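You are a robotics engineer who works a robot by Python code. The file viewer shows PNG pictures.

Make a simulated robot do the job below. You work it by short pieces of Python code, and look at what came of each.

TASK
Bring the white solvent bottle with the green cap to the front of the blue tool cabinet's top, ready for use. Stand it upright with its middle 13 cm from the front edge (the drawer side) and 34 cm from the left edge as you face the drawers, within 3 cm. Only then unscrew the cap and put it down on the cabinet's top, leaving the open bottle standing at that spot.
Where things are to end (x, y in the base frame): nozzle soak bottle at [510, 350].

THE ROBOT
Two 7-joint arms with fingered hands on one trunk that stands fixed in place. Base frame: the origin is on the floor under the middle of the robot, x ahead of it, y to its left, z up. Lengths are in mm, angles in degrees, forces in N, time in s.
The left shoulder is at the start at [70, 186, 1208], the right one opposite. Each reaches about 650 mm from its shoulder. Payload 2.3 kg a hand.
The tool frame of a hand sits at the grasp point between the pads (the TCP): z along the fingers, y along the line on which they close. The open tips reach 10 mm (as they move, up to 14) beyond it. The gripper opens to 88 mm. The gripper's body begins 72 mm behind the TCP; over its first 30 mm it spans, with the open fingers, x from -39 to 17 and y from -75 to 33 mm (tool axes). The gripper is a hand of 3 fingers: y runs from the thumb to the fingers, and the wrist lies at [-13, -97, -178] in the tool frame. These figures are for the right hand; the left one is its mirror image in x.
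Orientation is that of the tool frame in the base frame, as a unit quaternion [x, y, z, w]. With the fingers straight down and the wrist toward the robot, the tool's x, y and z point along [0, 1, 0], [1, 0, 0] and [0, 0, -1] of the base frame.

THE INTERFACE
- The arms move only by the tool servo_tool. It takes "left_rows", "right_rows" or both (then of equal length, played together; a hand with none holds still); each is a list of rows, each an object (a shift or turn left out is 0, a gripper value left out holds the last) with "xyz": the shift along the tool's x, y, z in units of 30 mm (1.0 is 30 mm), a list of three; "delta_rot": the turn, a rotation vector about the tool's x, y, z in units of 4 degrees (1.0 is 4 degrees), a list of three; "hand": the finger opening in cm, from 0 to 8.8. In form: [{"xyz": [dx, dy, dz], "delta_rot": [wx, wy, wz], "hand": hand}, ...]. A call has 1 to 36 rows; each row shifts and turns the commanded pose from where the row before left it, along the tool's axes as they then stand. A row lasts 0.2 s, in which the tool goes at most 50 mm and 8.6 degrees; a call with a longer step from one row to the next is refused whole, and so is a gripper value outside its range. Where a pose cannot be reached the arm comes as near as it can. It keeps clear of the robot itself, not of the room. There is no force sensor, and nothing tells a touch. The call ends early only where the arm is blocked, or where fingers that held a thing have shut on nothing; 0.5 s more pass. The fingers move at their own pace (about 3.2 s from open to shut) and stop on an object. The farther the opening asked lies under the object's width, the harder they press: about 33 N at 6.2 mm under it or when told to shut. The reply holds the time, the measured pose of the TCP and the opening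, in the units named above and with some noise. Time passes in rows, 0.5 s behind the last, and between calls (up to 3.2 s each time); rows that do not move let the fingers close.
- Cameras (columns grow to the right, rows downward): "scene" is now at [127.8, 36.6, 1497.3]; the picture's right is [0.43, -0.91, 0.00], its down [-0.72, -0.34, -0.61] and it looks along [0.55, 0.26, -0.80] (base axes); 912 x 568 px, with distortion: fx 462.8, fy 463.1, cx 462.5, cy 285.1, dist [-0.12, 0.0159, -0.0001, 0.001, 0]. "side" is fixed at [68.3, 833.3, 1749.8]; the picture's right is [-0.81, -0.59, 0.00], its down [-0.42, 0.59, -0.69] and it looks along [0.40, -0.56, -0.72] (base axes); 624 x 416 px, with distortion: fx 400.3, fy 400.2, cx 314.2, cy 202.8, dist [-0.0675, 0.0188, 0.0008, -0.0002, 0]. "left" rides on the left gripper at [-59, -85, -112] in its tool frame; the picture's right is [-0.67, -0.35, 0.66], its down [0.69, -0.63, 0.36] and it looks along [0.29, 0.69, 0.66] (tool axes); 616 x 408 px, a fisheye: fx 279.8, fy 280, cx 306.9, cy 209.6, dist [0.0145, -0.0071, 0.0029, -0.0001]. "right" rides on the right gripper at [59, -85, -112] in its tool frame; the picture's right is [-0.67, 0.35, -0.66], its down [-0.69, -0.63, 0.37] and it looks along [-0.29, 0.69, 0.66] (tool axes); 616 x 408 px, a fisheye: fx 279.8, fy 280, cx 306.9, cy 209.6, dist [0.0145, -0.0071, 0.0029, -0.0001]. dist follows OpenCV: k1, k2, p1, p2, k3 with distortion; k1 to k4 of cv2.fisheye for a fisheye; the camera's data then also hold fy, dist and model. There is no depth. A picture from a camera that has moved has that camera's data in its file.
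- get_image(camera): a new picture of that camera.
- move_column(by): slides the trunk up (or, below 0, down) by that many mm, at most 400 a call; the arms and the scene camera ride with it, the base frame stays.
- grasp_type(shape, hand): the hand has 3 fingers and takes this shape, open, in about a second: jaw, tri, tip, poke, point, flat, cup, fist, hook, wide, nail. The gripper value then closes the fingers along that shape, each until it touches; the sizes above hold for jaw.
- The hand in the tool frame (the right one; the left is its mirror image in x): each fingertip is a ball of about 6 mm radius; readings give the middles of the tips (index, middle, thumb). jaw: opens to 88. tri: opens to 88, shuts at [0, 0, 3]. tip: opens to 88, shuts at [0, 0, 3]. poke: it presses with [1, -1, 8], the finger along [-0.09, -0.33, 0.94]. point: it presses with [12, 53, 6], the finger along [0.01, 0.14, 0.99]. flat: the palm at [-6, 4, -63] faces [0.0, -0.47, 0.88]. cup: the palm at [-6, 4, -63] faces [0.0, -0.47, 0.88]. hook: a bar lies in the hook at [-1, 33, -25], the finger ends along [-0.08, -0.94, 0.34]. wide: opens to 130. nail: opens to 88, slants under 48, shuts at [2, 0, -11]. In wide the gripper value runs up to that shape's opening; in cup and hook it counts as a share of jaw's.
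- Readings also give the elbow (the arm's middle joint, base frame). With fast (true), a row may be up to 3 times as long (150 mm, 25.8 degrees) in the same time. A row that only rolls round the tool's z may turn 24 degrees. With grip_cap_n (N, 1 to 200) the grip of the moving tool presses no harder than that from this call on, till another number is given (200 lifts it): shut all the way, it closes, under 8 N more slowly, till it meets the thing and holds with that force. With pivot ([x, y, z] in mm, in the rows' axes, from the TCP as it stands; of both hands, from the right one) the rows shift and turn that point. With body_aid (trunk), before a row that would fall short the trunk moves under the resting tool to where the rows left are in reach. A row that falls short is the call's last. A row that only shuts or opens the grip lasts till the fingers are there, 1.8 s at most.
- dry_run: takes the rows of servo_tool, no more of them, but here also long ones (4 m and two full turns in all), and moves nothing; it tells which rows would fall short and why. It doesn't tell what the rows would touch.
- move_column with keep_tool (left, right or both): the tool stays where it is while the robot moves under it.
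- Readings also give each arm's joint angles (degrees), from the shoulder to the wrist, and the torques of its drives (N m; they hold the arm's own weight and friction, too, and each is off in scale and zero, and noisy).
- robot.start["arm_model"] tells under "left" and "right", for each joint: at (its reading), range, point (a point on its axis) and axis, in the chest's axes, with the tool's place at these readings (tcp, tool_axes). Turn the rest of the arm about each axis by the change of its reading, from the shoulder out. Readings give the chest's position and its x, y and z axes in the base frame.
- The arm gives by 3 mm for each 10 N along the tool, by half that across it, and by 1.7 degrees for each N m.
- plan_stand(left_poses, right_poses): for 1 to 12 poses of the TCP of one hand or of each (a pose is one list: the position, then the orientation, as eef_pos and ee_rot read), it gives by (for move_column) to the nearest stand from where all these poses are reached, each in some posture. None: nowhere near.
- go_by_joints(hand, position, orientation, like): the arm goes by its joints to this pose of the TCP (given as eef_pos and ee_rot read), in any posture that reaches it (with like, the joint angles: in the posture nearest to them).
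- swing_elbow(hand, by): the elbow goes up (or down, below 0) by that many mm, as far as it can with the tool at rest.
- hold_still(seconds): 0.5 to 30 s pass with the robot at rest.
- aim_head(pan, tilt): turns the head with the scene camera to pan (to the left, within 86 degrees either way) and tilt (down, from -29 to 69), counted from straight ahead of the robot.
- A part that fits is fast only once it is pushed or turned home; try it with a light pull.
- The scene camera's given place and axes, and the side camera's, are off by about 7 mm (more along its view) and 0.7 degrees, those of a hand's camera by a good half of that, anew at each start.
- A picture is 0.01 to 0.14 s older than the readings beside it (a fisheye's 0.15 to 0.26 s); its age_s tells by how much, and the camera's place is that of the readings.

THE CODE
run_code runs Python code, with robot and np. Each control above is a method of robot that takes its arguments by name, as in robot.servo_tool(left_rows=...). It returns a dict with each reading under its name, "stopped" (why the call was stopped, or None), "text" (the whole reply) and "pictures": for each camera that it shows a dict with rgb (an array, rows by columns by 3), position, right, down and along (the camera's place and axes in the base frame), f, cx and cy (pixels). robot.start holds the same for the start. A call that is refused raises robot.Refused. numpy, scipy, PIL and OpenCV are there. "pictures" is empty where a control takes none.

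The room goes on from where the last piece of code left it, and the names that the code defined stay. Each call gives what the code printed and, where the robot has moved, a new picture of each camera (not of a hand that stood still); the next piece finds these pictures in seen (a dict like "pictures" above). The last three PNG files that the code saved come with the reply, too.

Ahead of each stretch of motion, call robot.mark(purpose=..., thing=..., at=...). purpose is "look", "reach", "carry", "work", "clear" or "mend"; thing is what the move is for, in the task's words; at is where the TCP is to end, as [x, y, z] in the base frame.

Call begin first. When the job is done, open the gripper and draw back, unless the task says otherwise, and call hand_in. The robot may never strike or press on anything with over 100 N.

Request:
begin()

```text
The code runs in /workdir/runs/start0.
time_s: 0.0
left_eef_pos: [301.3, 340.9, 1320.8]
left_ee_rot: [0.707, 0.707, -0.001, 0.001]
left_width: 87.6
left_shape: jaw
left_fingertips: [[-5.6, 48.9, 2.3], [10.1, 49.6, 3.0], [-0.3, -49.8, 1.1]]
left_joint angles: [158.4, -12.1, -86.9, 82.9, -120.0, 97.2, 108.1]
left_joint torques: [3.09, -1.36, -0.78, -1.87, 0.29, -0.11, 0.03]
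left_elbow: [156.2, 161.1, 1420.7]
right_eef_pos: [454.6, 3.6, 1229.5]
right_ee_rot: [0.707, 0.707, 0.0, 0.0]
right_width: 87.4
right_shape: jaw
right_fingertips: [[5.1, 49.0, 1.9], [-9.2, 50.0, 3.1], [0.1, -50.4, 0.4]]
right_joint angles: [156.9, -12.0, 31.2, 69.0, -26.0, -55.2, 41.8]
right_joint torques: [4.87, 2.4, -0.07, -2.66, -0.16, 0.3, 0.03]
right_elbow: [175.3, -126.4, 1406.5]
trunk travel left (down, up): [-766.0, 74.0]
chest position: [4.6, 2.6, 1208.8]
chest axes: [[1.0, -0.0002, -0.0038], [0.0002, 1.0, -0.0018], [0.0038, 0.0018, 1.0]]
head pan, tilt: [25.2, 52.5]
at 0 s; pictures: scene, right, left, side
```

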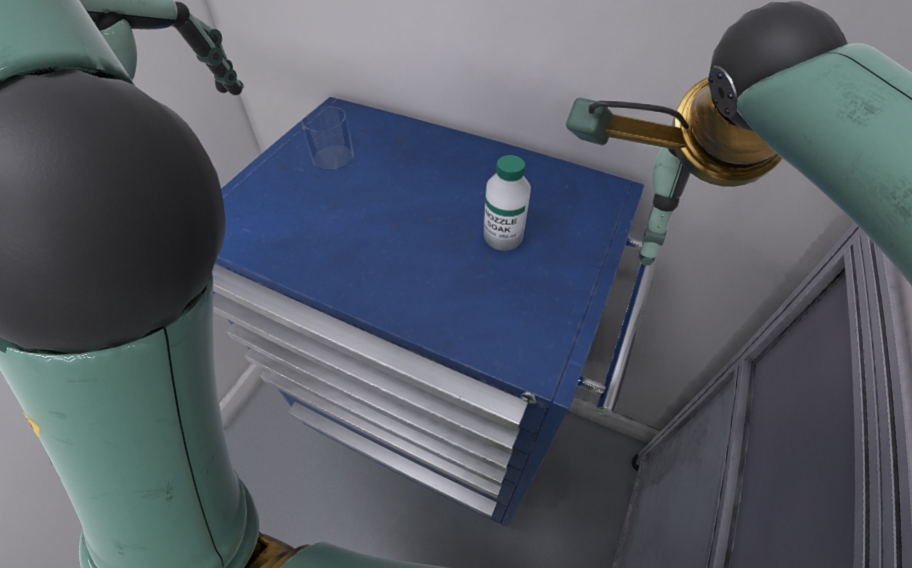

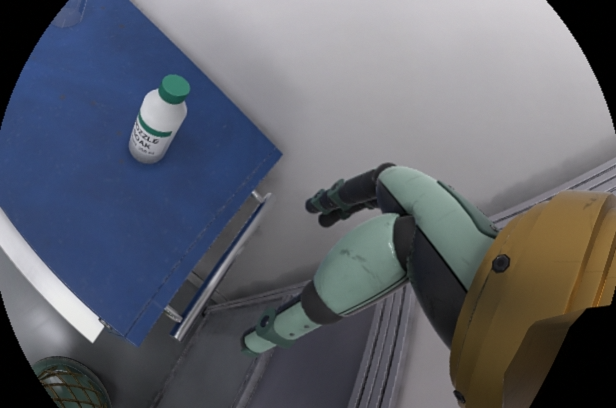

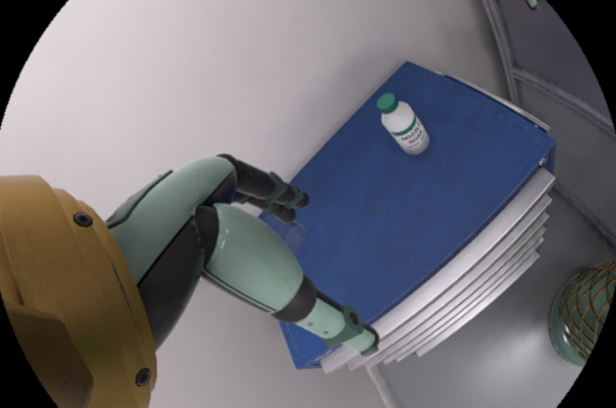

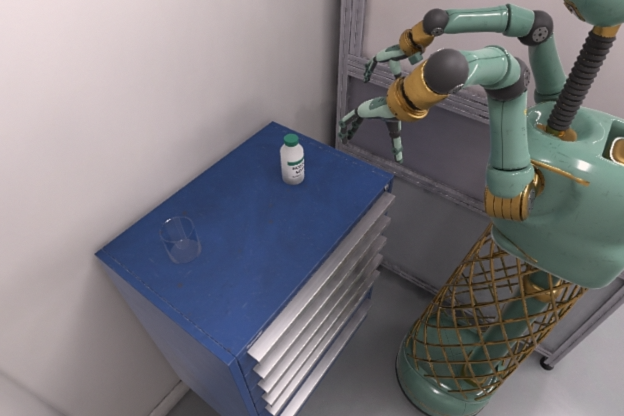

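```python
import cv2, json
from PIL import Image
S=robot.start
print(S.keys())
for k,v in S.items():
    if k not in('pictures','text'): print(k,v)
for c,p in S['pictures'].items():
    print(c,{k:(v if k!='rgb' else v.shape) for k,v in p.items()})
def big(p,name,box=None,s=2):
    im=Image.fromarray(p['rgb'])
    if box: im=im.crop(box)
    im=im.resize((int(im.width*s),int(im.height*s)),Image.BICUBIC); im.save(name)
big(S['pictures']['scene'],'a.png',(200,60,700,460),3)
big(S['pictures']['side'],'b.png',(70,90,430,390),4)
big(S['pictures']['right'],'c.png',(0,0,320,380),3)
```

```text
dict_keys(['stopped', 'text', 'time_s', 'left_eef_pos', 'left_ee_rot', 'left_width', 'left_shape', 'left_fingertips', 'left_joint angles', 'left_joint torques', 'left_elbow', 'right_eef_pos', 'right_ee_rot', 'right_width', 'right_shape', 'right_fingertips', 'right_joint angles', 'right_joint torques', 'right_elbow', 'trunk travel left (down, up)', 'chest position', 'chest axes', 'head pan, tilt', 'pictures', 'arm_model'])
stopped None
time_s 0.0
left_eef_pos [301.3, 340.9, 1320.8]
left_ee_rot [0.707, 0.707, -0.001, 0.001]
left_width 87.6
left_shape jaw
left_fingertips [[-5.6, 48.9, 2.3], [10.1, 49.6, 3.0], [-0.3, -49.8, 1.1]]
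left_joint angles [158.4, -12.1, -86.9, 82.9, -120.0, 97.2, 108.1]
left_joint torques [3.09, -1.36, -0.78, -1.87, 0.29, -0.11, 0.03]
left_elbow [156.2, 161.1, 1420.7]
right_eef_pos [454.6, 3.6, 1229.5]
right_ee_rot [0.707, 0.707, 0.0, 0.0]
right_width 87.4
right_shape jaw
right_fingertips [[5.1, 49.0, 1.9], [-9.2, 50.0, 3.1], [0.1, -50.4, 0.4]]
right_joint angles [156.9, -12.0, 31.2, 69.0, -26.0, -55.2, 41.8]
right_joint torques [4.87, 2.4, -0.07, -2.66, -0.16, 0.3, 0.03]
right_elbow [175.3, -126.4, 1406.5]
trunk travel left (down, up) [-766.0, 74.0]
chest position [4.6, 2.6, 1208.8]
chest axes [[1.0, -0.0002, -0.0038], [0.0002, 1.0, -0.0018], [0.0038, 0.0018, 1.0]]
head pan, tilt [25.2, 52.5]
arm_model {'left': {'at': [158.43, -12.14, -86.93, 82.9, -119.98, 97.18, 108.1], 'range': [[-66.0, 170.0], [-23.0, 147.0], [-147.0, 147.0], [2.0, 144.0], [-164.0, 164.0], [-115.0, 115.0], [-172.0, 172.0]], 'point': [[65.5, 130.0, 0.2], [65.5, 183.7, 0.3], [89.9, 169.2, 62.8], [149.8, 157.7, 212.6], [169.0, 213.8, 252.5], [193.4, 349.1, 294.0], [226.7, 349.2, 250.3]], 'axis': [[0.0, -1.0, -0.0018], [-0.9313, -0.0007, 0.3642], [-0.356, 0.2119, -0.9101], [-0.9259, 0.0516, 0.3742], [-0.1693, -0.9422, -0.289], [-0.7552, 0.3124, -0.5762], [-0.6071, -0.002, 0.7946]], 'slides': [False, False, False, False, False, False, False], 'tcp': [291.4, 336.9, 116.8], 'tool_axes': [[0.0003, 1.0, 0.0027], [1.0, -0.0003, 0.0067], [0.0067, 0.0027, -1.0]]}, 'right': {'at': [156.86, -12.02, 31.17, 69.02, -26.0, -55.21, 41.79], 'range': [[-66.0, 170.0], [-23.0, 147.0], [-147.0, 147.0], [2.0, 144.0], [-164.0, 164.0], [-115.0, 115.0], [-172.0, 172.0]], 'point': [[65.5, -134.4, -0.3], [65.5, -188.1, -0.4], [91.6, -174.0, 61.5], [169.8, -129.2, 195.9], [228.1, -92.0, 213.4], [347.8, -13.4, 201.9], [381.1, -13.2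, 158.2]], 'axis': [[0.0, -1.0, -0.0018], [0.921, 0.0007, -0.3894], [0.3809, 0.2065, 0.9012], [-0.546, 0.8369, 0.039], [0.8331, 0.5473, -0.0802], [0.5296, -0.7472, 0.4016], [0.6066, 0.0026, -0.795]], 'slides': [False, False, False, False, False, False, False], 'tcp': [445.7, -0.1, 24.7], 'tool_axes': [[0.0004, 1.0, 0.0035], [1.0, -0.0004, 0.006], [0.006, 0.0035, -1.0]]}}
scene {'position': array([ 127.8,   36.6, 1497.3]), 'right': array([ 4.252e-01, -9.051e-01,  1.000e-04]), 'down': array([-0.7201, -0.3383, -0.6058]), 'along': array([ 0.5484,  0.2576, -0.7956]), 'f': 462.8, 'cx': 462.5, 'cy': 285.1, 'fy': 463.1, 'dist': array([-1.20e-01,  1.59e-02, -1.00e-04,  1.00e-03,  0.00e+00]), 'model': 'radial', 'age_s': 0.043, 'rgb': (568, 912, 3)}
right {'position': array([ 370.7,   62.1, 1343.5]), 'right': array([ 0.3492, -0.67  ,  0.6551]), 'down': array([-0.6302, -0.6853, -0.3649]), 'along': array([ 0.6935, -0.2854, -0.6615]), 'f': 279.8, 'cx': 306.9, 'cy': 209.6, 'fy': 280.0, 'dist': array([ 0.0145, -0.0071,  0.0029, -0.0001]), 'model': 'fisheye', 'age_s': 0.22, 'rgb': (408, 616, 3)}
left {'position': array([ 216.3,  283.4, 1433.1]), 'right': array([-0.3486, -0.6706, -0.6547]), 'down': array([-0.6286,  0.6855, -0.3674]), 'along': array([ 0.6952,  0.2835, -0.6606]), 'f': 279.8, 'cx': 306.9, 'cy': 209.6, 'fy': 280.0, 'dist': array([ 0.0145, -0.0071,  0.0029, -0.0001]), 'model': 'fisheye', 'age_s': 0.225, 'rgb': (408, 616, 3)}
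side {'position': array([  68.3,  833.3, 1749.8]), 'right': array([-0.8109, -0.5852,  0.    ]), 'down': array([-0.4243,  0.5879, -0.6887]), 'along': array([ 0.403 , -0.5585, -0.725 ]), 'f': 400.3, 'cx': 314.2, 'cy': 202.8, 'fy': 400.2, 'dist': array([-0.0675,  0.0188,  0.0008, -0.0002,  0.    ]), 'model': 'radial', 'age_s': 0.022, 'rgb': (416, 624, 3)}
at 0 s; pictures: a.png, b.png, c.png
```

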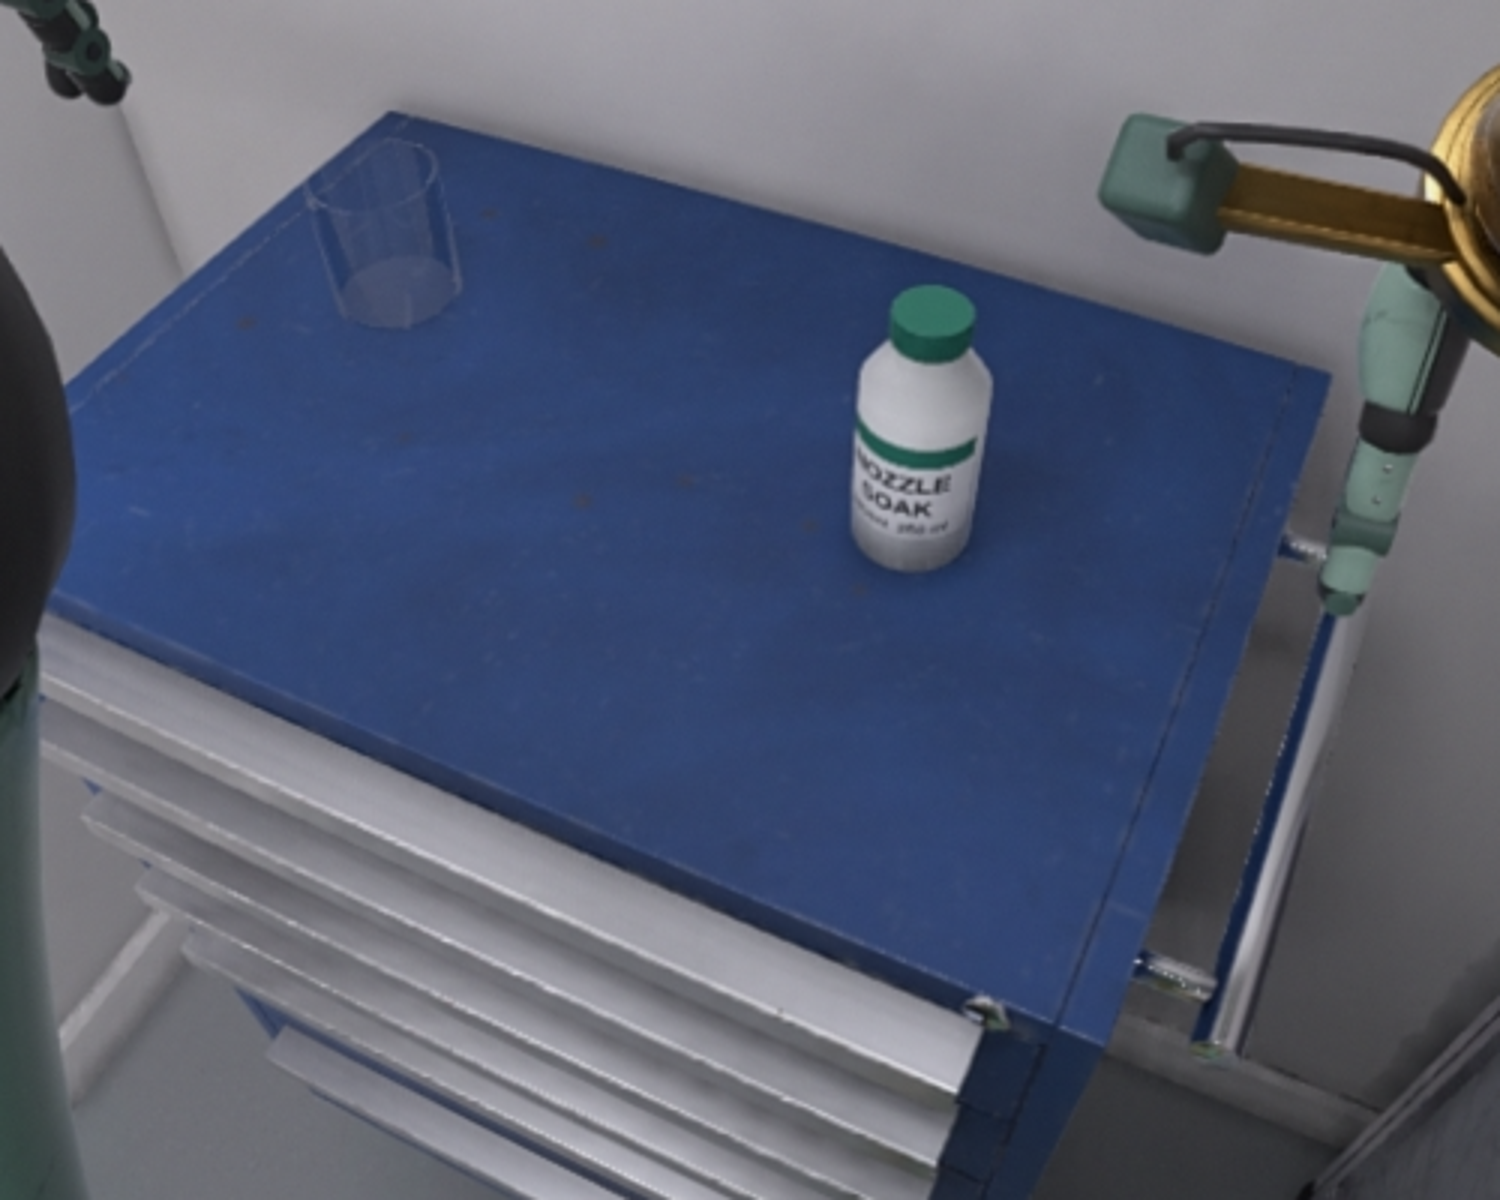

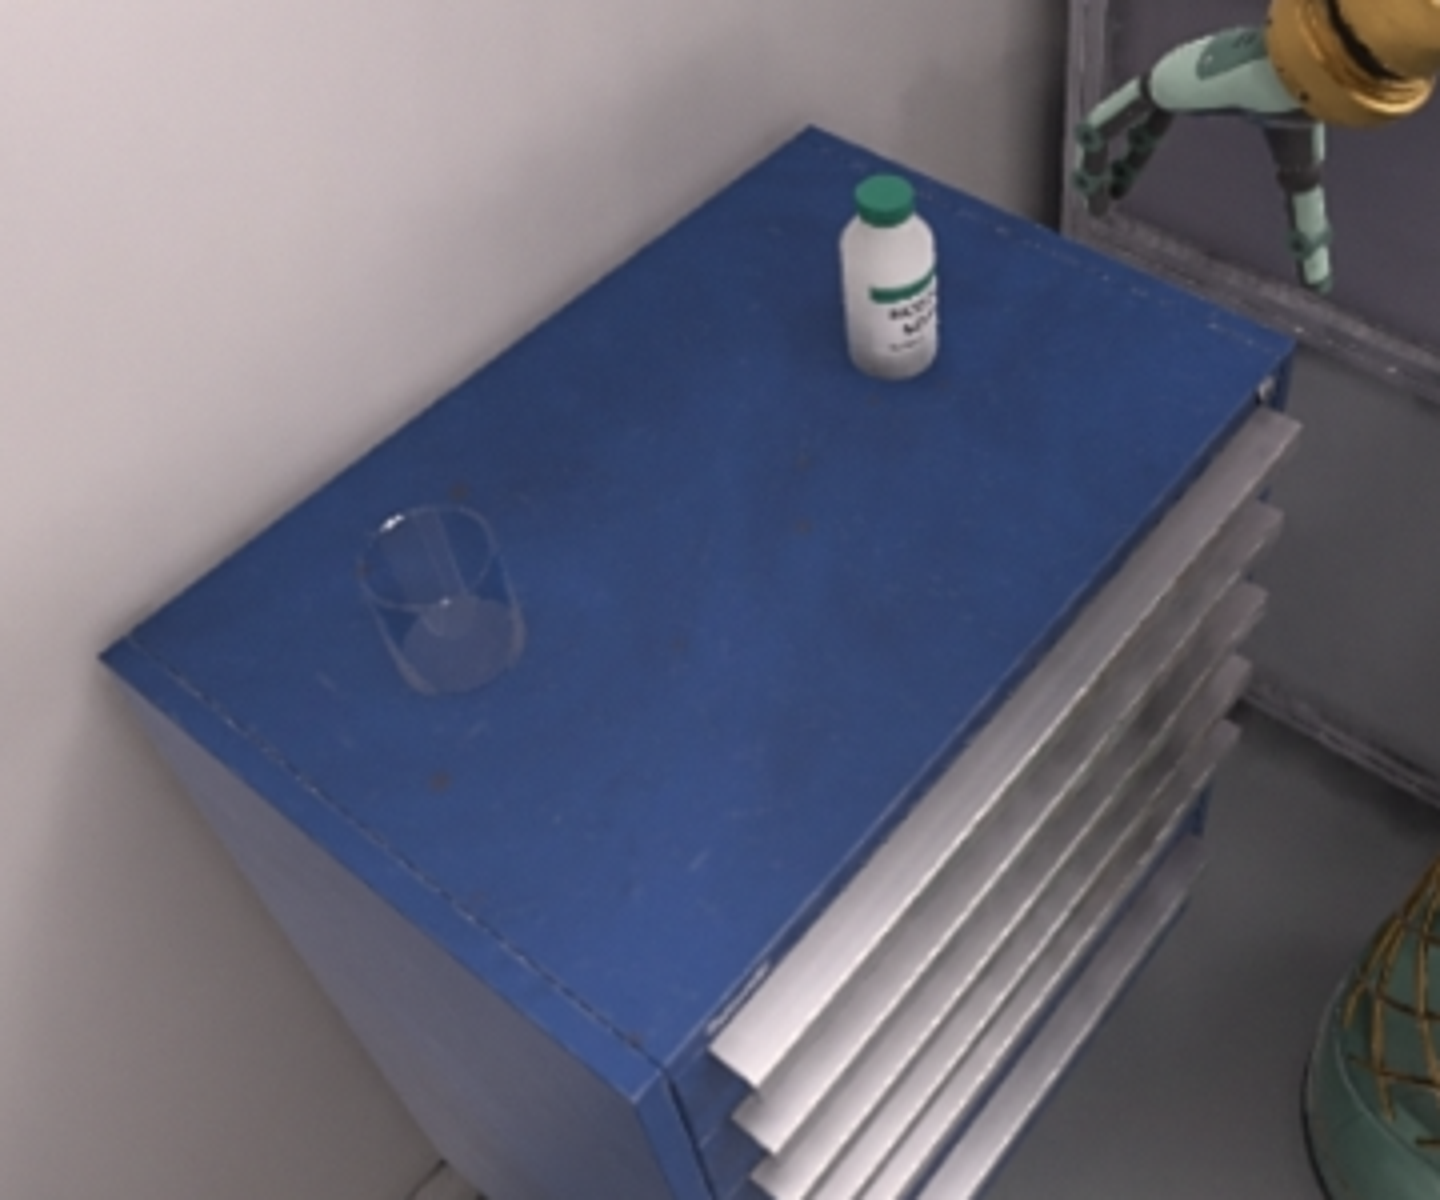

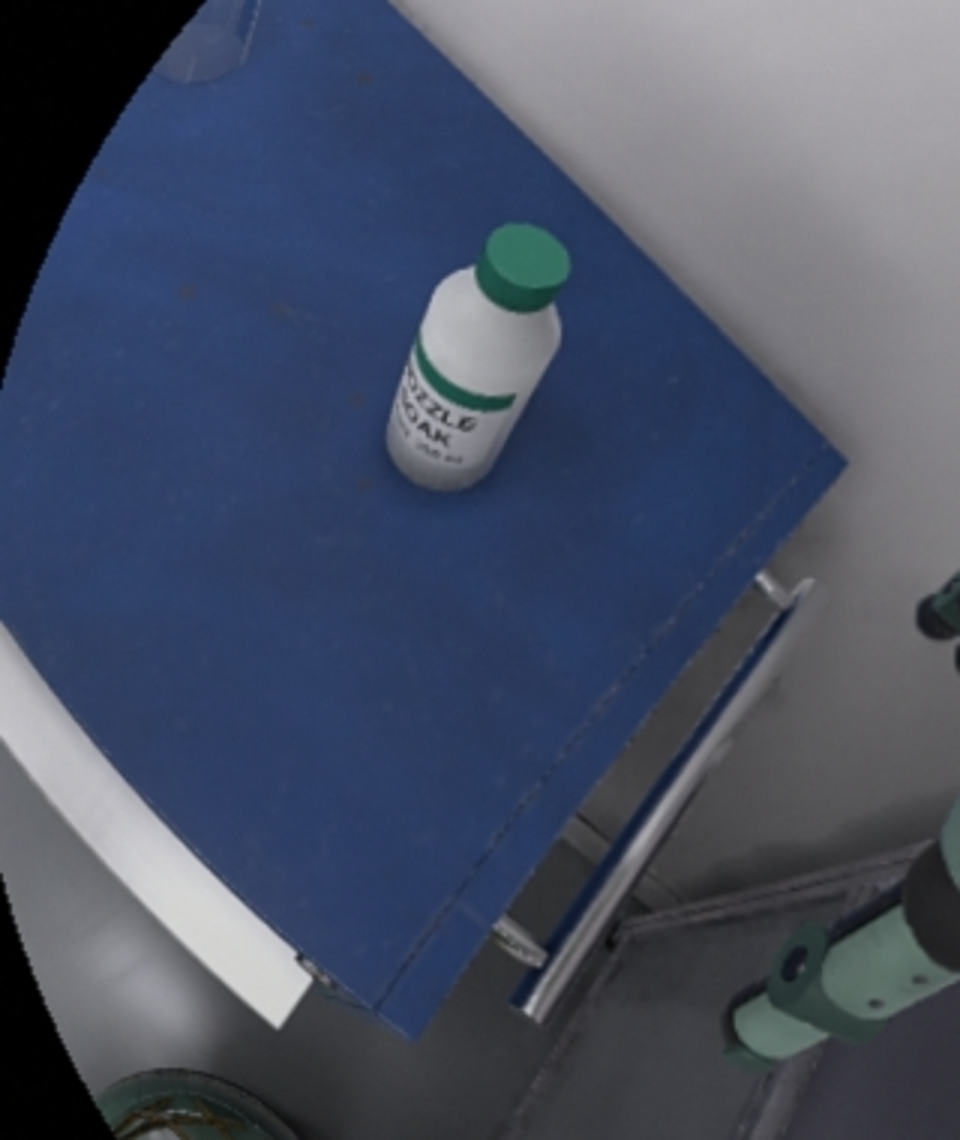

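```python
from scipy.spatial.transform import Rotation as Rot, Slerp
from scipy.optimize import least_squares
np.set_printoptions(precision=2,suppress=True,linewidth=160)
def Kof(p): return np.array([[p['f'],0,p['cx']],[0,p.get('fy',p['f']),p['cy']],[0,0,1.]])
def Rc(p): return np.array([p['right'],p['down'],p['along']],float).T
def ray(p,uv):
    a=np.array([[uv]],float)
    if p['model']=='fisheye': n=cv2.fisheye.undistortPoints(a,Kof(p),np.array(p['dist'],float))[0,0]
    else: n=cv2.undistortPointsIter(a,Kof(p),np.array(p['dist'],float),None,None,(3,100,1e-9))[0,0]
    d=Rc(p)@np.array([n[0],n[1],1]); return np.array(p['position'],float),d/np.linalg.norm(d)
def proj(p,X):
    X=np.atleast_2d(np.array(X,float)); c=(X-p['position'])@Rc(p)
    if p['model']=='fisheye':
        r=np.hypot(c[:,0],c[:,1]); th=np.arctan2(r,c[:,2]); k=p['dist']
        td=th*(1+k[0]*th**2+k[1]*th**4+k[2]*th**6+k[3]*th**8)
        return np.c_[p['f']*td*c[:,0]/r+p['cx'],p['fy']*td*c[:,1]/r+p['cy']]
    return cv2.projectPoints(c,np.zeros(3),np.zeros(3),Kof(p),np.array(p['dist'],float))[0][:,0]
def tri(obs):
    A=np.zeros((3,3));b=np.zeros(3)
    for p,uv in obs:
        o,d=ray(p,uv);M=np.eye(3)-np.outer(d,d);A+=M;b+=M@o
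    X=np.linalg.solve(A,b)
    return X,[np.round(proj(p,X)[0]-uv,1) for p,uv in obs]
def onz(p,uv,z):
    o,d=ray(p,uv); return o+d*(z-o[2])/d[2]
P=S['pictures']
sc=lambda x,y:(P['scene'],np.array([200+(x+.5)/3-.5,60+(y+.5)/3-.5]))
sd=lambda x,y:(P['side'],np.array([70+(x+.5)/4-.5,90+(y+.5)/4-.5]))
rr=lambda x,y:(P['right'],np.array([(x+.5)/3-.5,(y+.5)/3-.5]))
ll=lambda x,y:(P['left'],np.array([x,y],float))
print('back right',tri([sc(1331,374),sd(811,124),rr(848,462),ll(407,61)]))
print('front right',tri([sc(1104,1046),sd(1295,341),rr(416,1041),ll(555,141)]))
print('back left',tri([sc(391,110),sd(98,657)]))
print('cap top',tri([sc(933,310),sd(884,192),rr(527,256),ll(386,101)]))
big(P['left'],'a.png',(240,40,580,400),4)
big(P['scene'],'b.png',(460,140,560,260),9)
big(P['right'],'c.png',(110,60,210,180),9)
```

```text
back right (array([830.21,  12.22, 971.25]), [array([ 0.9, -0.6]), array([0.6, 1.3]), array([ 0.8, -1. ]), array([-0.2, -0.1])])
front right (array([380.62,  10.51, 968.63]), [array([ 3.1, -1.8]), array([-0.1,  0.8]), array([-2.7, -0.1]), array([ 0.5, -0.7])])
back left (array([834.58, 686.41, 971.32]), [array([ 0.1, -0.3]), array([0.1, 0.2])])
cap top (array([ 607.86,  187.93, 1109.28]), [array([2.2, 0.6]), array([0.6, 1.1]), array([ 0.2, -2.9]), array([-0.4, -0.1])])
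at 0 s; pictures: a.png, b.png, c.png
```

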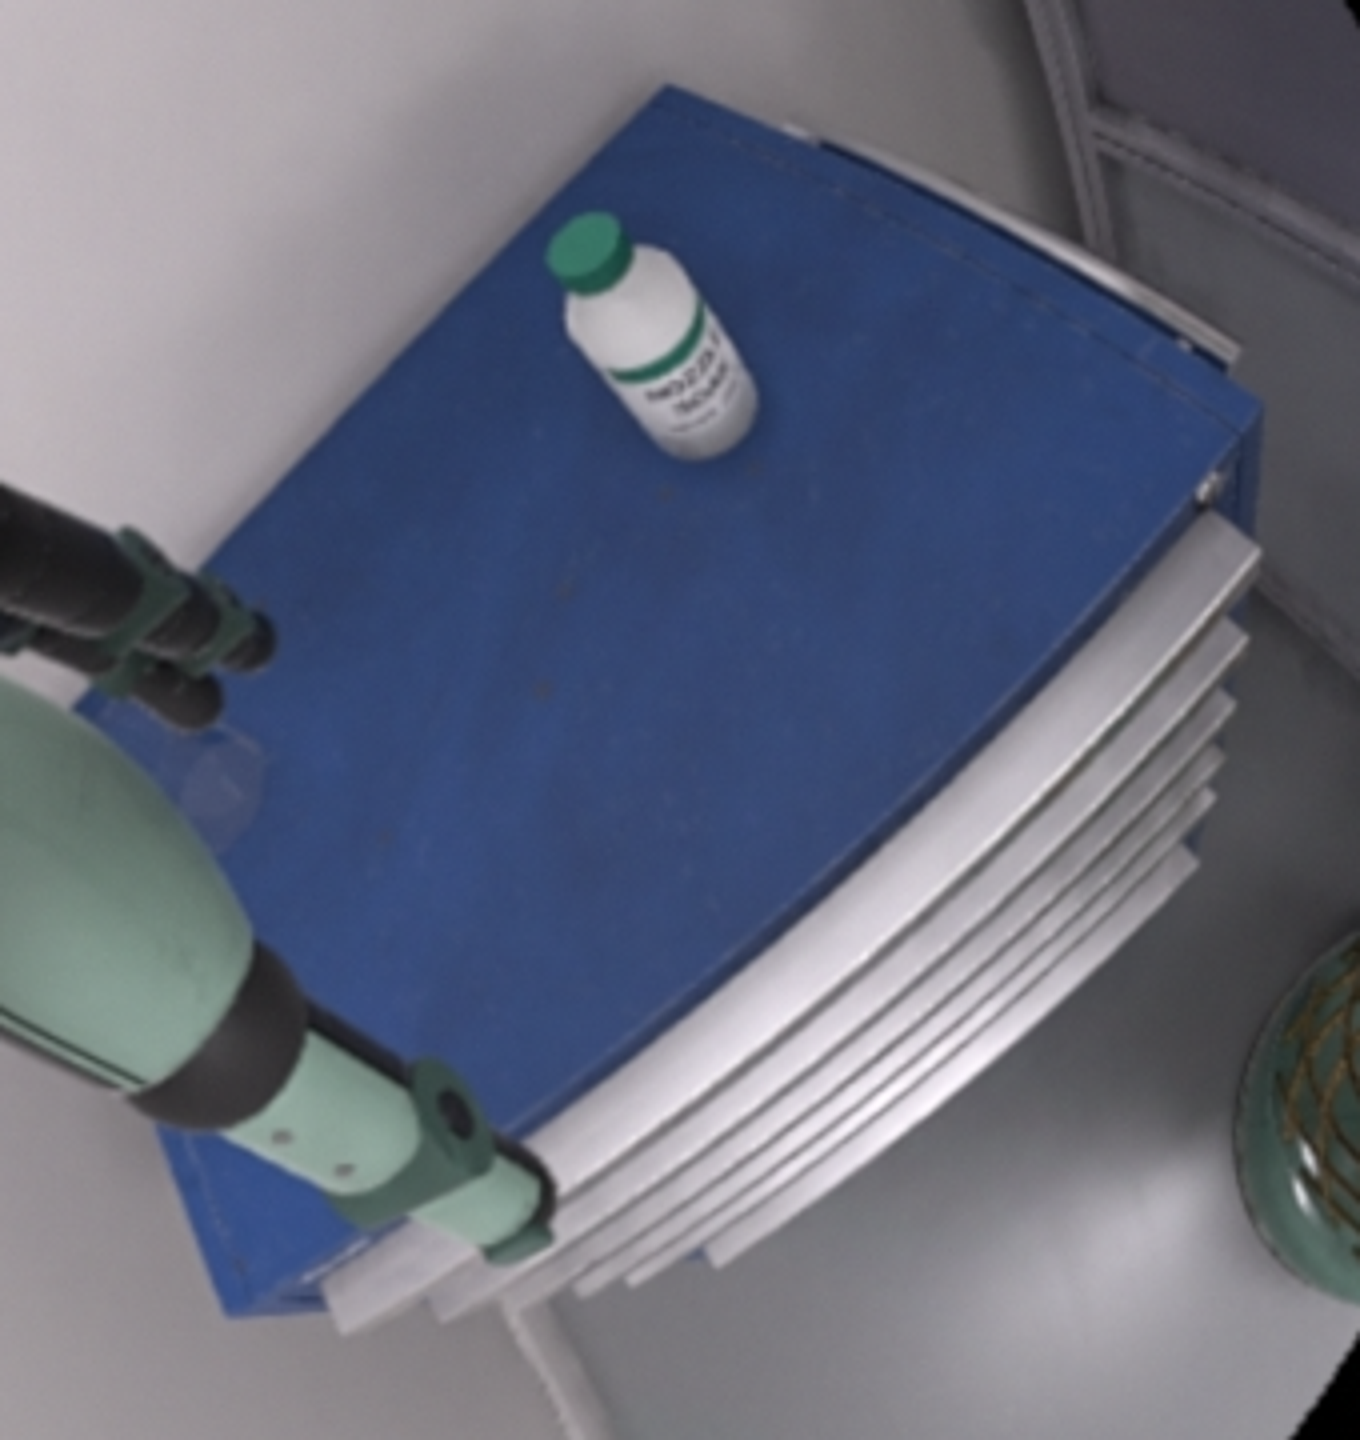

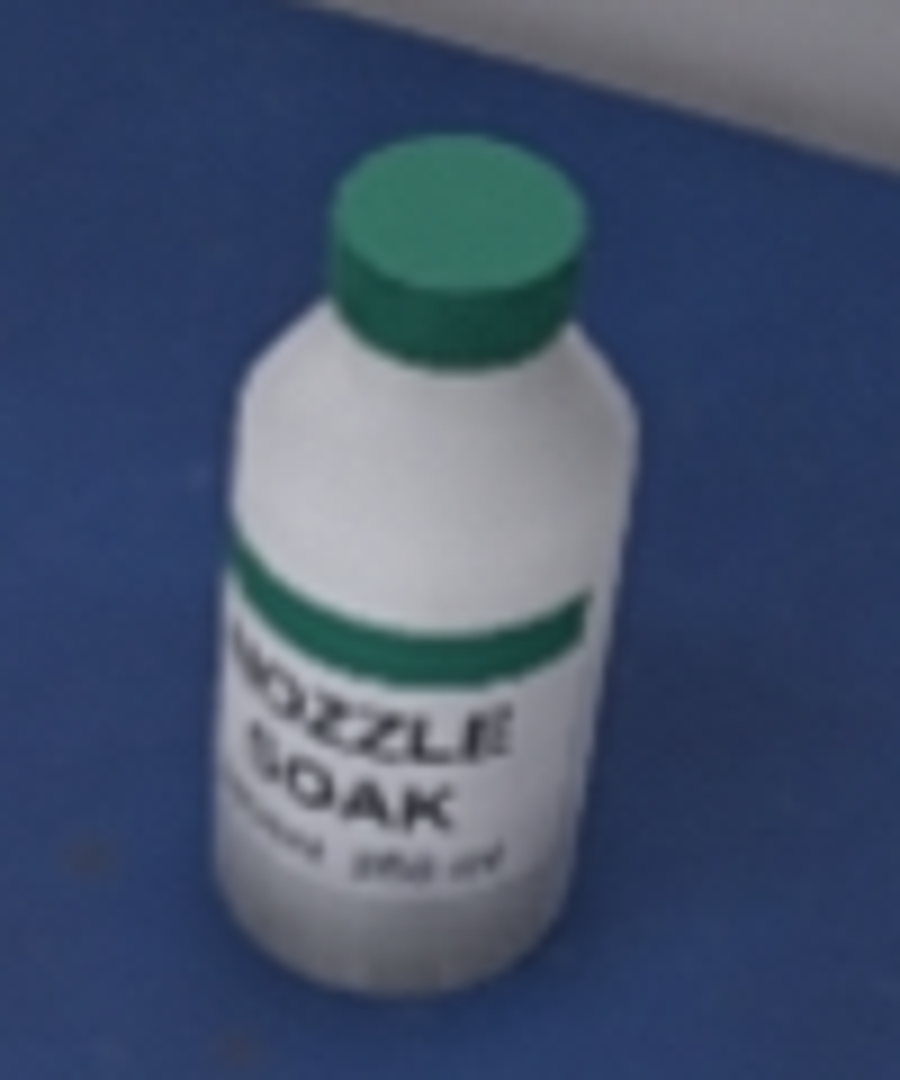

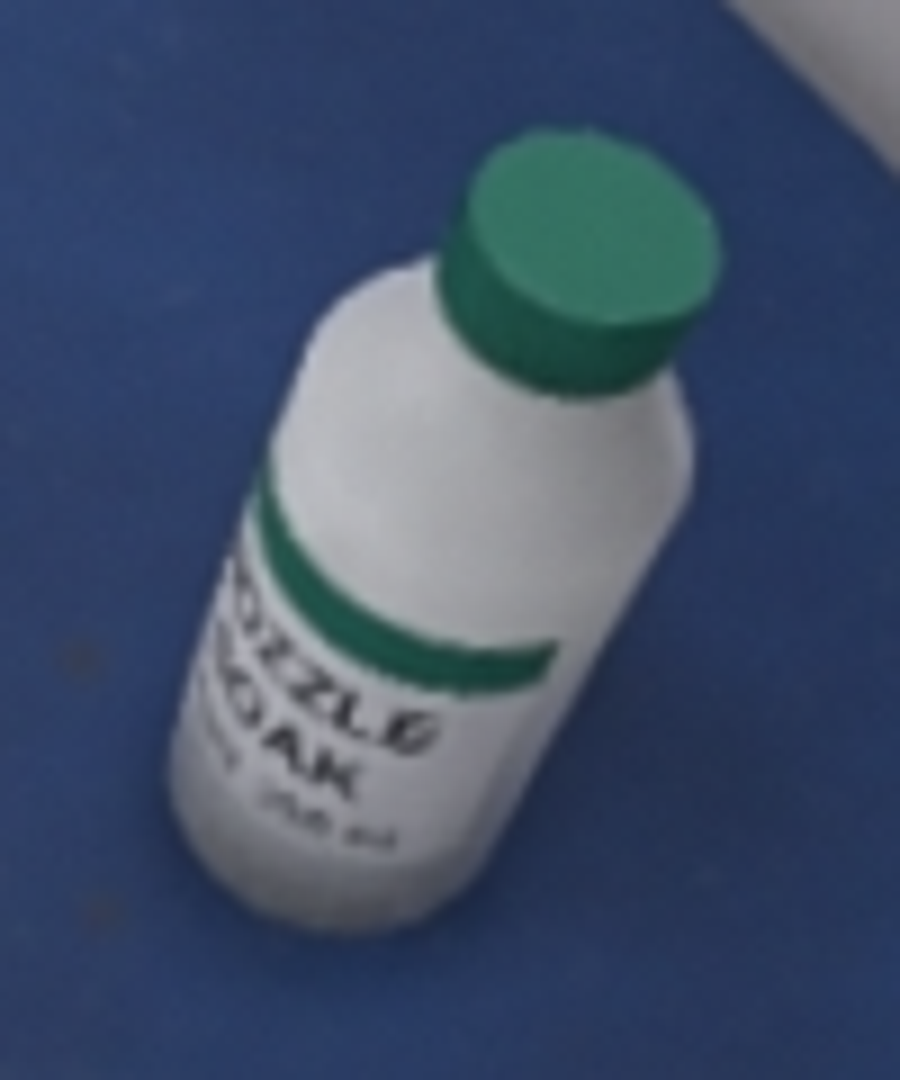

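```python
l4=lambda x,y:(P['left'],np.array([240+(x+.5)/4-.5,40+(y+.5)/4-.5]))
s9=lambda x,y:(P['scene'],np.array([460+(x+.5)/9-.5,140+(y+.5)/9-.5]))
r9=lambda x,y:(P['right'],np.array([110+(x+.5)/9-.5,60+(y+.5)/9-.5]))
pts={'br':[sc(1331,374),sd(811,124),rr(848,462),l4(668,84)],
'fr':[sc(1104,1046),sd(1295,341),rr(416,1041),l4(1263,402)],
'bl':[sc(391,110),sd(98,657)],
'fl':[sd(637,1102),l4(226,1316)],
'cap':[s9(459,213),sd(884,192),r9(594,226),l4(585,246)],
'sp1':[sc(584,501),sd(801,525),rr(189,291),l4(542,689)],
'sp2':[sc(597,242),rr(366,78)],
'sp3':[sc(247,323),sd(441,781)],
'sp4':[sc(490,214),sd(458,491)],
'sp5':[s9(88,857),r9(80,660),l4(666,493)],
'sp6':[s9(240,1052),r9(101,913),l4(756,466)],
}
names=list(pts); cams=['scene','side','right','left']
def adj(p,d):
    q=dict(p); R=Rc(p); q['position']=np.array(p['position'])+R@d[:3]; R2=R@Rot.from_rotvec(np.radians(d[3:])).as_matrix()
    q['right'],q['down'],q['along']=R2.T; return q
def cname(p): return [c for c in cams if P[c] is p][0]
def res(x):
    D=x[:24].reshape(4,6);X=x[24:-1].reshape(-1,3);r=[]
    Q={c:adj(P[c],D[i]) for i,c in enumerate(cams)}
    for i,n in enumerate(names):
        for p,uv in pts[n]: r+=list((proj(Q[cname(p)],X[i])[0]-uv)/0.4)
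        if n!='cap': r.append((X[i,2]-x[-1])/0.5)
    for i in range(4):
        k=1 if i<2 else .55
        r+=list(D[i,:3]/(k*np.array([4,4,6])))+list(D[i,3:]/(k*.4))
    return np.array(r)
x0=np.r_[np.zeros(24),np.ravel([tri(pts[n])[0] for n in names]),970]
sol=least_squares(res,x0); print(sol.cost); D=sol.x[:24].reshape(4,6); print(D)
for n,X in zip(names,sol.x[24:-1].reshape(-1,3)): print(n,X)
sig=np.sqrt(np.diag(np.linalg.inv(sol.jac.T@sol.jac))); print(sol.x[-1],sig[-1],sig[24+12:24+15])
CAL={c:D[i] for i,c in enumerate(cams)}
Q={c:adj(P[c],CAL[c]) for c in cams}
capX=sol.x[24:-1].reshape(-1,3)[4]; ZT=sol.x[-1]
def circ(c,r,n=60):
    a=np.linspace(0,2*np.pi,n); return np.c_[c[0]+r*np.cos(a),c[1]+r*np.sin(a),np.full(n,c[2])]
def overlay(p,curves,name,box,s):
    im=Image.fromarray(p['rgb']).crop(box); im=np.array(im.resize((int(im.width*s),int(im.height*s)),Image.BICUBIC))
    for C in curves:
        uv=(proj(p,C)-box[:2]+.5)*s-.5
        if len(uv)==1: cv2.circle(im,tuple(int(v) for v in uv[0]),3,(255,255,0),-1)
        else: cv2.polylines(im,[np.round(uv).astype(np.int32)],False,(255,0,0),1)
    Image.fromarray(im).save(name)
def bottle(c,zt=None,R=29.5,rc=19,hc=17,hs=100):
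    zt=ZT if zt is None else zt
    return [circ(c,rc),circ([c[0],c[1],c[2]-hc],rc),circ([c[0],c[1],zt],R),circ([c[0],c[1],zt+hs],R)]
overlay(Q['scene'],bottle(capX),'a.png',(460,140,560,260),9)
overlay(Q['right'],bottle(capX),'b.png',(110,60,210,180),9)
print('glass',onz(Q['scene'],sc(402,291)[1],ZT),onz(Q['side'],sd(463,645)[1],ZT))
```

```text
970.7414358339063
[[ 3.07 -4.11  8.94 -0.65 -0.17 -0.17]
 [-8.1  -1.56 11.99 -0.34  0.86 -0.85]
 [-2.22  0.77 -6.75 -0.24 -0.39  0.09]
 [ 1.3  -0.73 -4.7  -0.57  0.26  0.02]]
br [811.68  16.76 976.02]
fr [373.35  13.26 976.56]
bl [814.21 675.62 974.21]
fl [370.43 679.85 976.22]
cap [ 600.09  188.86 1108.43]
sp1 [542.03 348.99 975.1 ]
sp2 [735.42 452.16 976.68]
sp3 [583.99 611.18 974.67]
sp4 [712.63 499.4  984.85]
sp5 [574.23 234.34 976.53]
sp6 [545.61 194.09 976.7 ]
976.7532613377546 3.7108101918031213 [3.27 1.78 2.96]
glass [643.63 534.45 976.75] [639.5  546.66 976.75]
at 0 s; pictures: a.png, b.png
```

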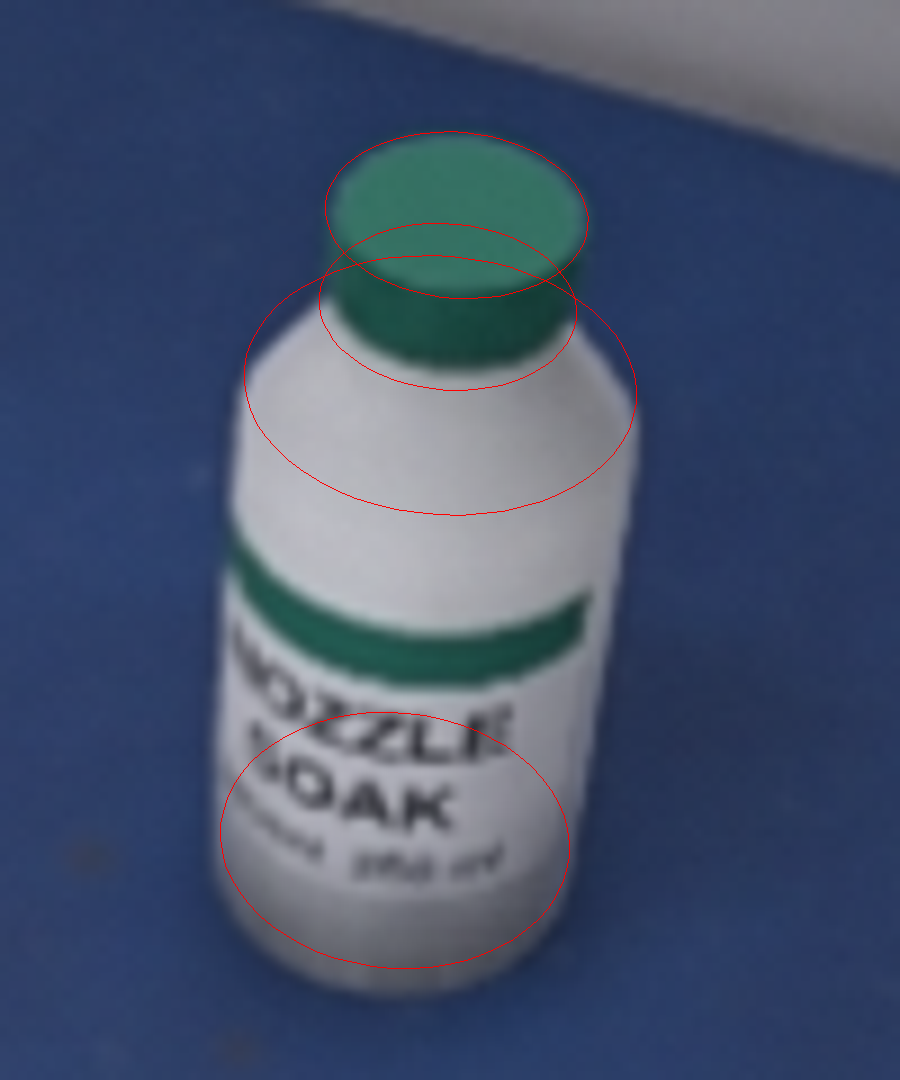

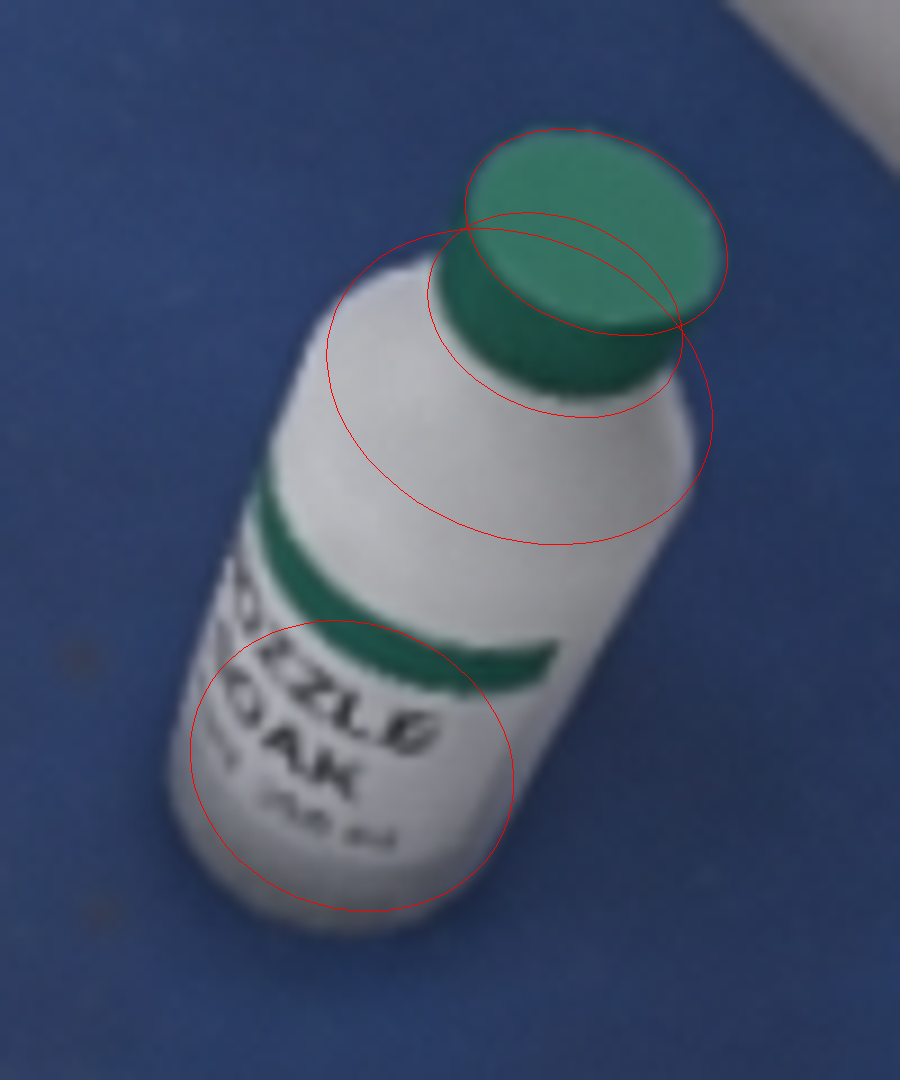

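```python
del pts['sp4']; pts['sp2'].append(sd(458,491)); names=list(pts)
x0=np.r_[np.zeros(24),np.ravel([tri(pts[n])[0] for n in names]),970]
sol=least_squares(res,x0); print(sol.cost); D=sol.x[:24].reshape(4,6); print(D)
for n,X in zip(names,sol.x[24:-1].reshape(-1,3)): print(n,X)
sig=np.sqrt(np.diag(np.linalg.inv(sol.jac.T@sol.jac))); print(sol.x[-1],sig[-1],sig[24+12:24+15])
CAL={c:D[i] for i,c in enumerate(cams)}
Q={c:adj(P[c],CAL[c]) for c in cams}
LM=dict(zip(names,sol.x[24:-1].reshape(-1,3)))
capX=LM['cap']; ZT=sol.x[-1]
overlay(Q['scene'],bottle(capX,R=30,rc=18.5,hc=15),'a.png',(460,140,560,260),9)
overlay(Q['right'],bottle(capX,R=30,rc=18.5,hc=15),'b.png',(110,60,210,180),9)
print('glass',onz(Q['scene'],sc(402,291)[1],ZT),onz(Q['side'],sd(463,645)[1],ZT))
```

```text
10.717017052478097
[[ 4.67  1.21  3.67  0.03  0.02 -0.23]
 [-0.71  0.18  0.78 -0.25 -0.02  0.01]
 [ 0.16 -0.39 -2.12 -0.03  0.08  0.28]
 [-0.25  0.85 -0.01 -0.18  0.06 -0.09]]
br [837.42  10.45 964.28]
fr [381.84   8.79 963.98]
bl [839.78 687.9  964.  ]
fl [381.46 688.3  964.23]
cap [ 611.13  188.34 1105.17]
sp1 [556.21 353.51 964.02]
sp2 [760.69 464.75 964.17]
sp3 [599.63 621.39 964.26]
sp5 [590.46 236.75 964.27]
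sp6 [560.66 195.17 964.4 ]
964.1798301131232 3.7643758905993185 [3.32 1.79 2.96]
glass [665.31 550.66 964.18] [662.34 548.28 964.18]
at 0 s; pictures: a.png, b.png
```

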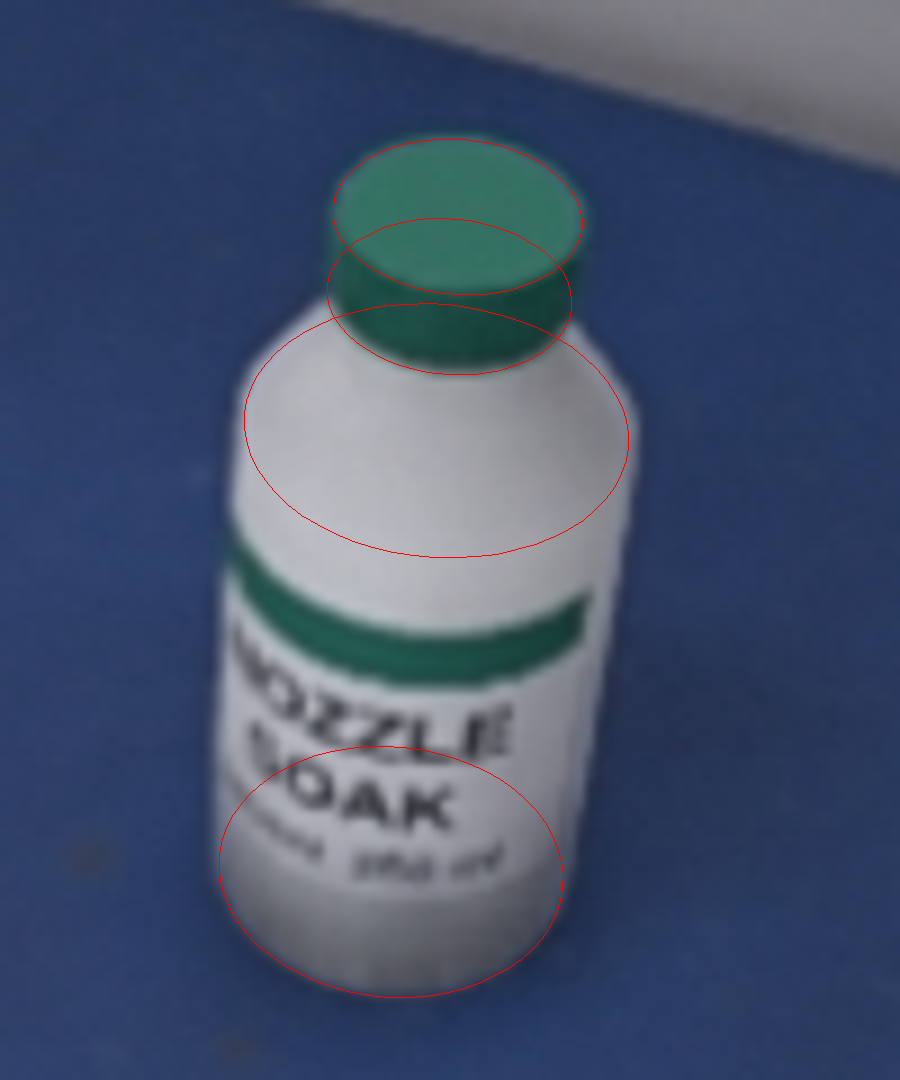

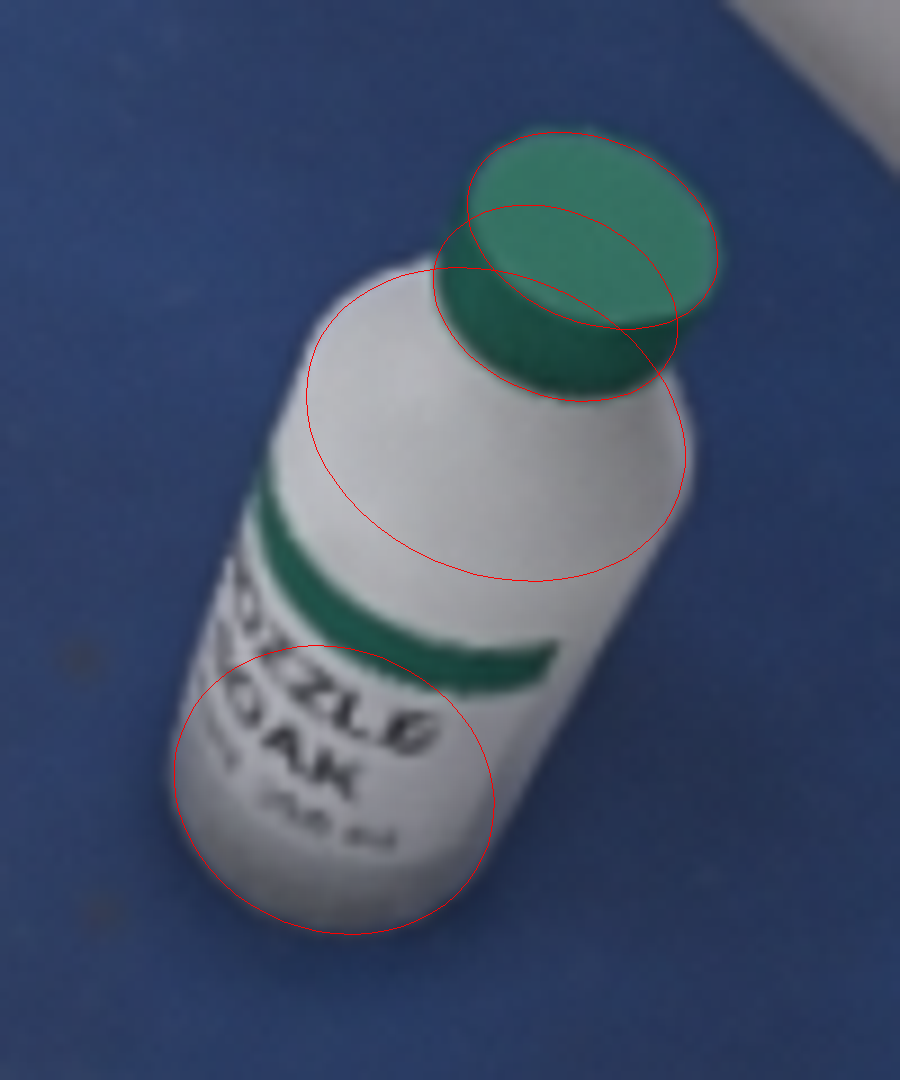

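```python
AM=S['arm_model']; last=dict(S)
R0=np.array([[0,1,0],[1,0,0],[0,0,-1.]]).T
def Rz(a): return Rot.from_euler('z',a,degrees=True).as_matrix()
def Rv(v): return Rot.from_rotvec(np.radians(v)).as_matrix()
def quat(R): return [float(v) for v in Rot.from_matrix(R).as_quat()]
def pose(r,h): return np.array(r[h+'_eef_pos'],float),Rot.from_quat(r[h+'_ee_rot']).as_matrix()
def fk(h,q,r=None,dz=0):
    r=r or last; m=AM[h]; R=np.eye(3); t=np.zeros(3); pts_=[];ax=[]
    for i in range(7):
        p=np.array(m['point'][i]);a=np.array(m['axis'][i]);a=a/np.linalg.norm(a)
        pts_.append(R@p+t);ax.append(R@a)
        Ri=Rv(a*(q[i]-m['at'][i])); t=t+R@(p-Ri@p); R=R@Ri
    C=np.array(r['chest axes']).T; c=np.array(r['chest position'])+[0,0,dz]
    return C@(R@np.array(m['tcp'])+t)+c, C@R@np.array(m['tool_axes']).T, np.array(pts_)@C.T+c, np.array(ax)@C.T
# nearest the right TCP gets to the target axis
rg=np.array(AM['right']['range'])
for dz in(0,-100,-160):
    best=None
    for k in range(15):
        q0=rg[:,0]+(rg[:,1]-rg[:,0])*np.random.rand(7)
        s=least_squares(lambda q:fk('right',q,dz=dz)[0]-[510,350,1045],q0,bounds=(rg[:,0],rg[:,1]))
        if best is None or s.cost<best.cost: best=s
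    print(dz,np.sqrt(2*best.cost),best.x,fk('right',best.x,dz=dz)[0])
def rows_from(p0,Ra,path):
    rows=[];p=np.array(p0,float);R=Ra
    for e in path:
        pn,Rn=np.array(e[0],float),e[1]
        row={'xyz':[float(v) for v in R.T@(pn-p)/30],'delta_rot':[float(v) for v in np.degrees(Rot.from_matrix(R.T@Rn).as_rotvec())/4]}
        if len(e)>2 and e[2] is not None: row['hand']=float(e[2])
        rows.append(row);p,R=pn,Rn
    return rows
pl,Rl=pose(S,'left'); pr,Rr=pose(S,'right')
for lean in(0,4,6,8):
    Rg=R0@Rv([-lean,0,0])
    print(lean,Rg[:,2],robot.dry_run(left_rows=rows_from(pl,Rl,[([600,189,1150],Rg),([611,188.5,1100],Rg)]))['text'])
for yaw in (60,75,90):
    z=np.array([np.cos(np.radians(yaw)),np.sin(np.radians(yaw)),0]);x=np.array([0,0,1.]);Rs=np.c_[x,np.cross(z,x),z]
    print(yaw,robot.plan_stand(right_poses=[[497,328,1040]+quat(Rs)])['text'])
```

```text
0 86.9605461638855 [ 69.59 -23.    90.    41.06  65.1   -4.56 118.46] [ 466.56  276.42 1061.14]
-100 74.17658626076772 [ 81.77 -23.    90.    43.52  69.29  -4.84 117.04] [ 473.58  285.59 1050.26]
-160 71.9390042729299 [ 89.53 -23.    90.02  43.98 107.49  -8.83 116.18] [ 474.82  287.25 1045.28]
0 [ 0.  0. -1.] left hand would fall short: row 1, 2 (row 1: joint 7 at its end (1 is at the shoulder); short by 8.0 mm and 0.0 degrees; the last pose is in reach with the trunk moved by 50.0 mm; with body_aid the robot looks for a place from which the rows are in reach)
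left fingertips at the last pose, as now bent (base frame): [[659.0, 183.0, 1099.0], [660.0, 197.0, 1098.0], [560.0, 188.0, 1100.0]]
4 [ 0.07  0.   -1.  ] every row is in reach
left fingertips at the last pose, as now bent (base frame): [[659.0, 183.0, 1102.0], [660.0, 197.0, 1101.0], [560.0, 188.0, 1096.0]]
6 [ 0.1   0.   -0.99] every row is in reach
left fingertips at the last pose, as now bent (base frame): [[658.0, 183.0, 1104.0], [660.0, 197.0, 1103.0], [560.0, 188.0, 1095.0]]
8 [ 0.14  0.   -0.99] left hand would fall short: row 1 (row 1: the arm would meet the robot's body; short by 270.0 mm and 6.0 degrees; another posture of the arm reaches the last pose; with body_aid the robot looks for a place from which the rows are in reach)
left fingertips at the last pose, as now bent (base frame): [[658.0, 183.0, 1106.0], [659.0, 197.0, 1105.0], [560.0, 188.0, 1093.0]]
60 by: None
75 by: None
90 by: None
at 0 s; pictures: scene, side
```

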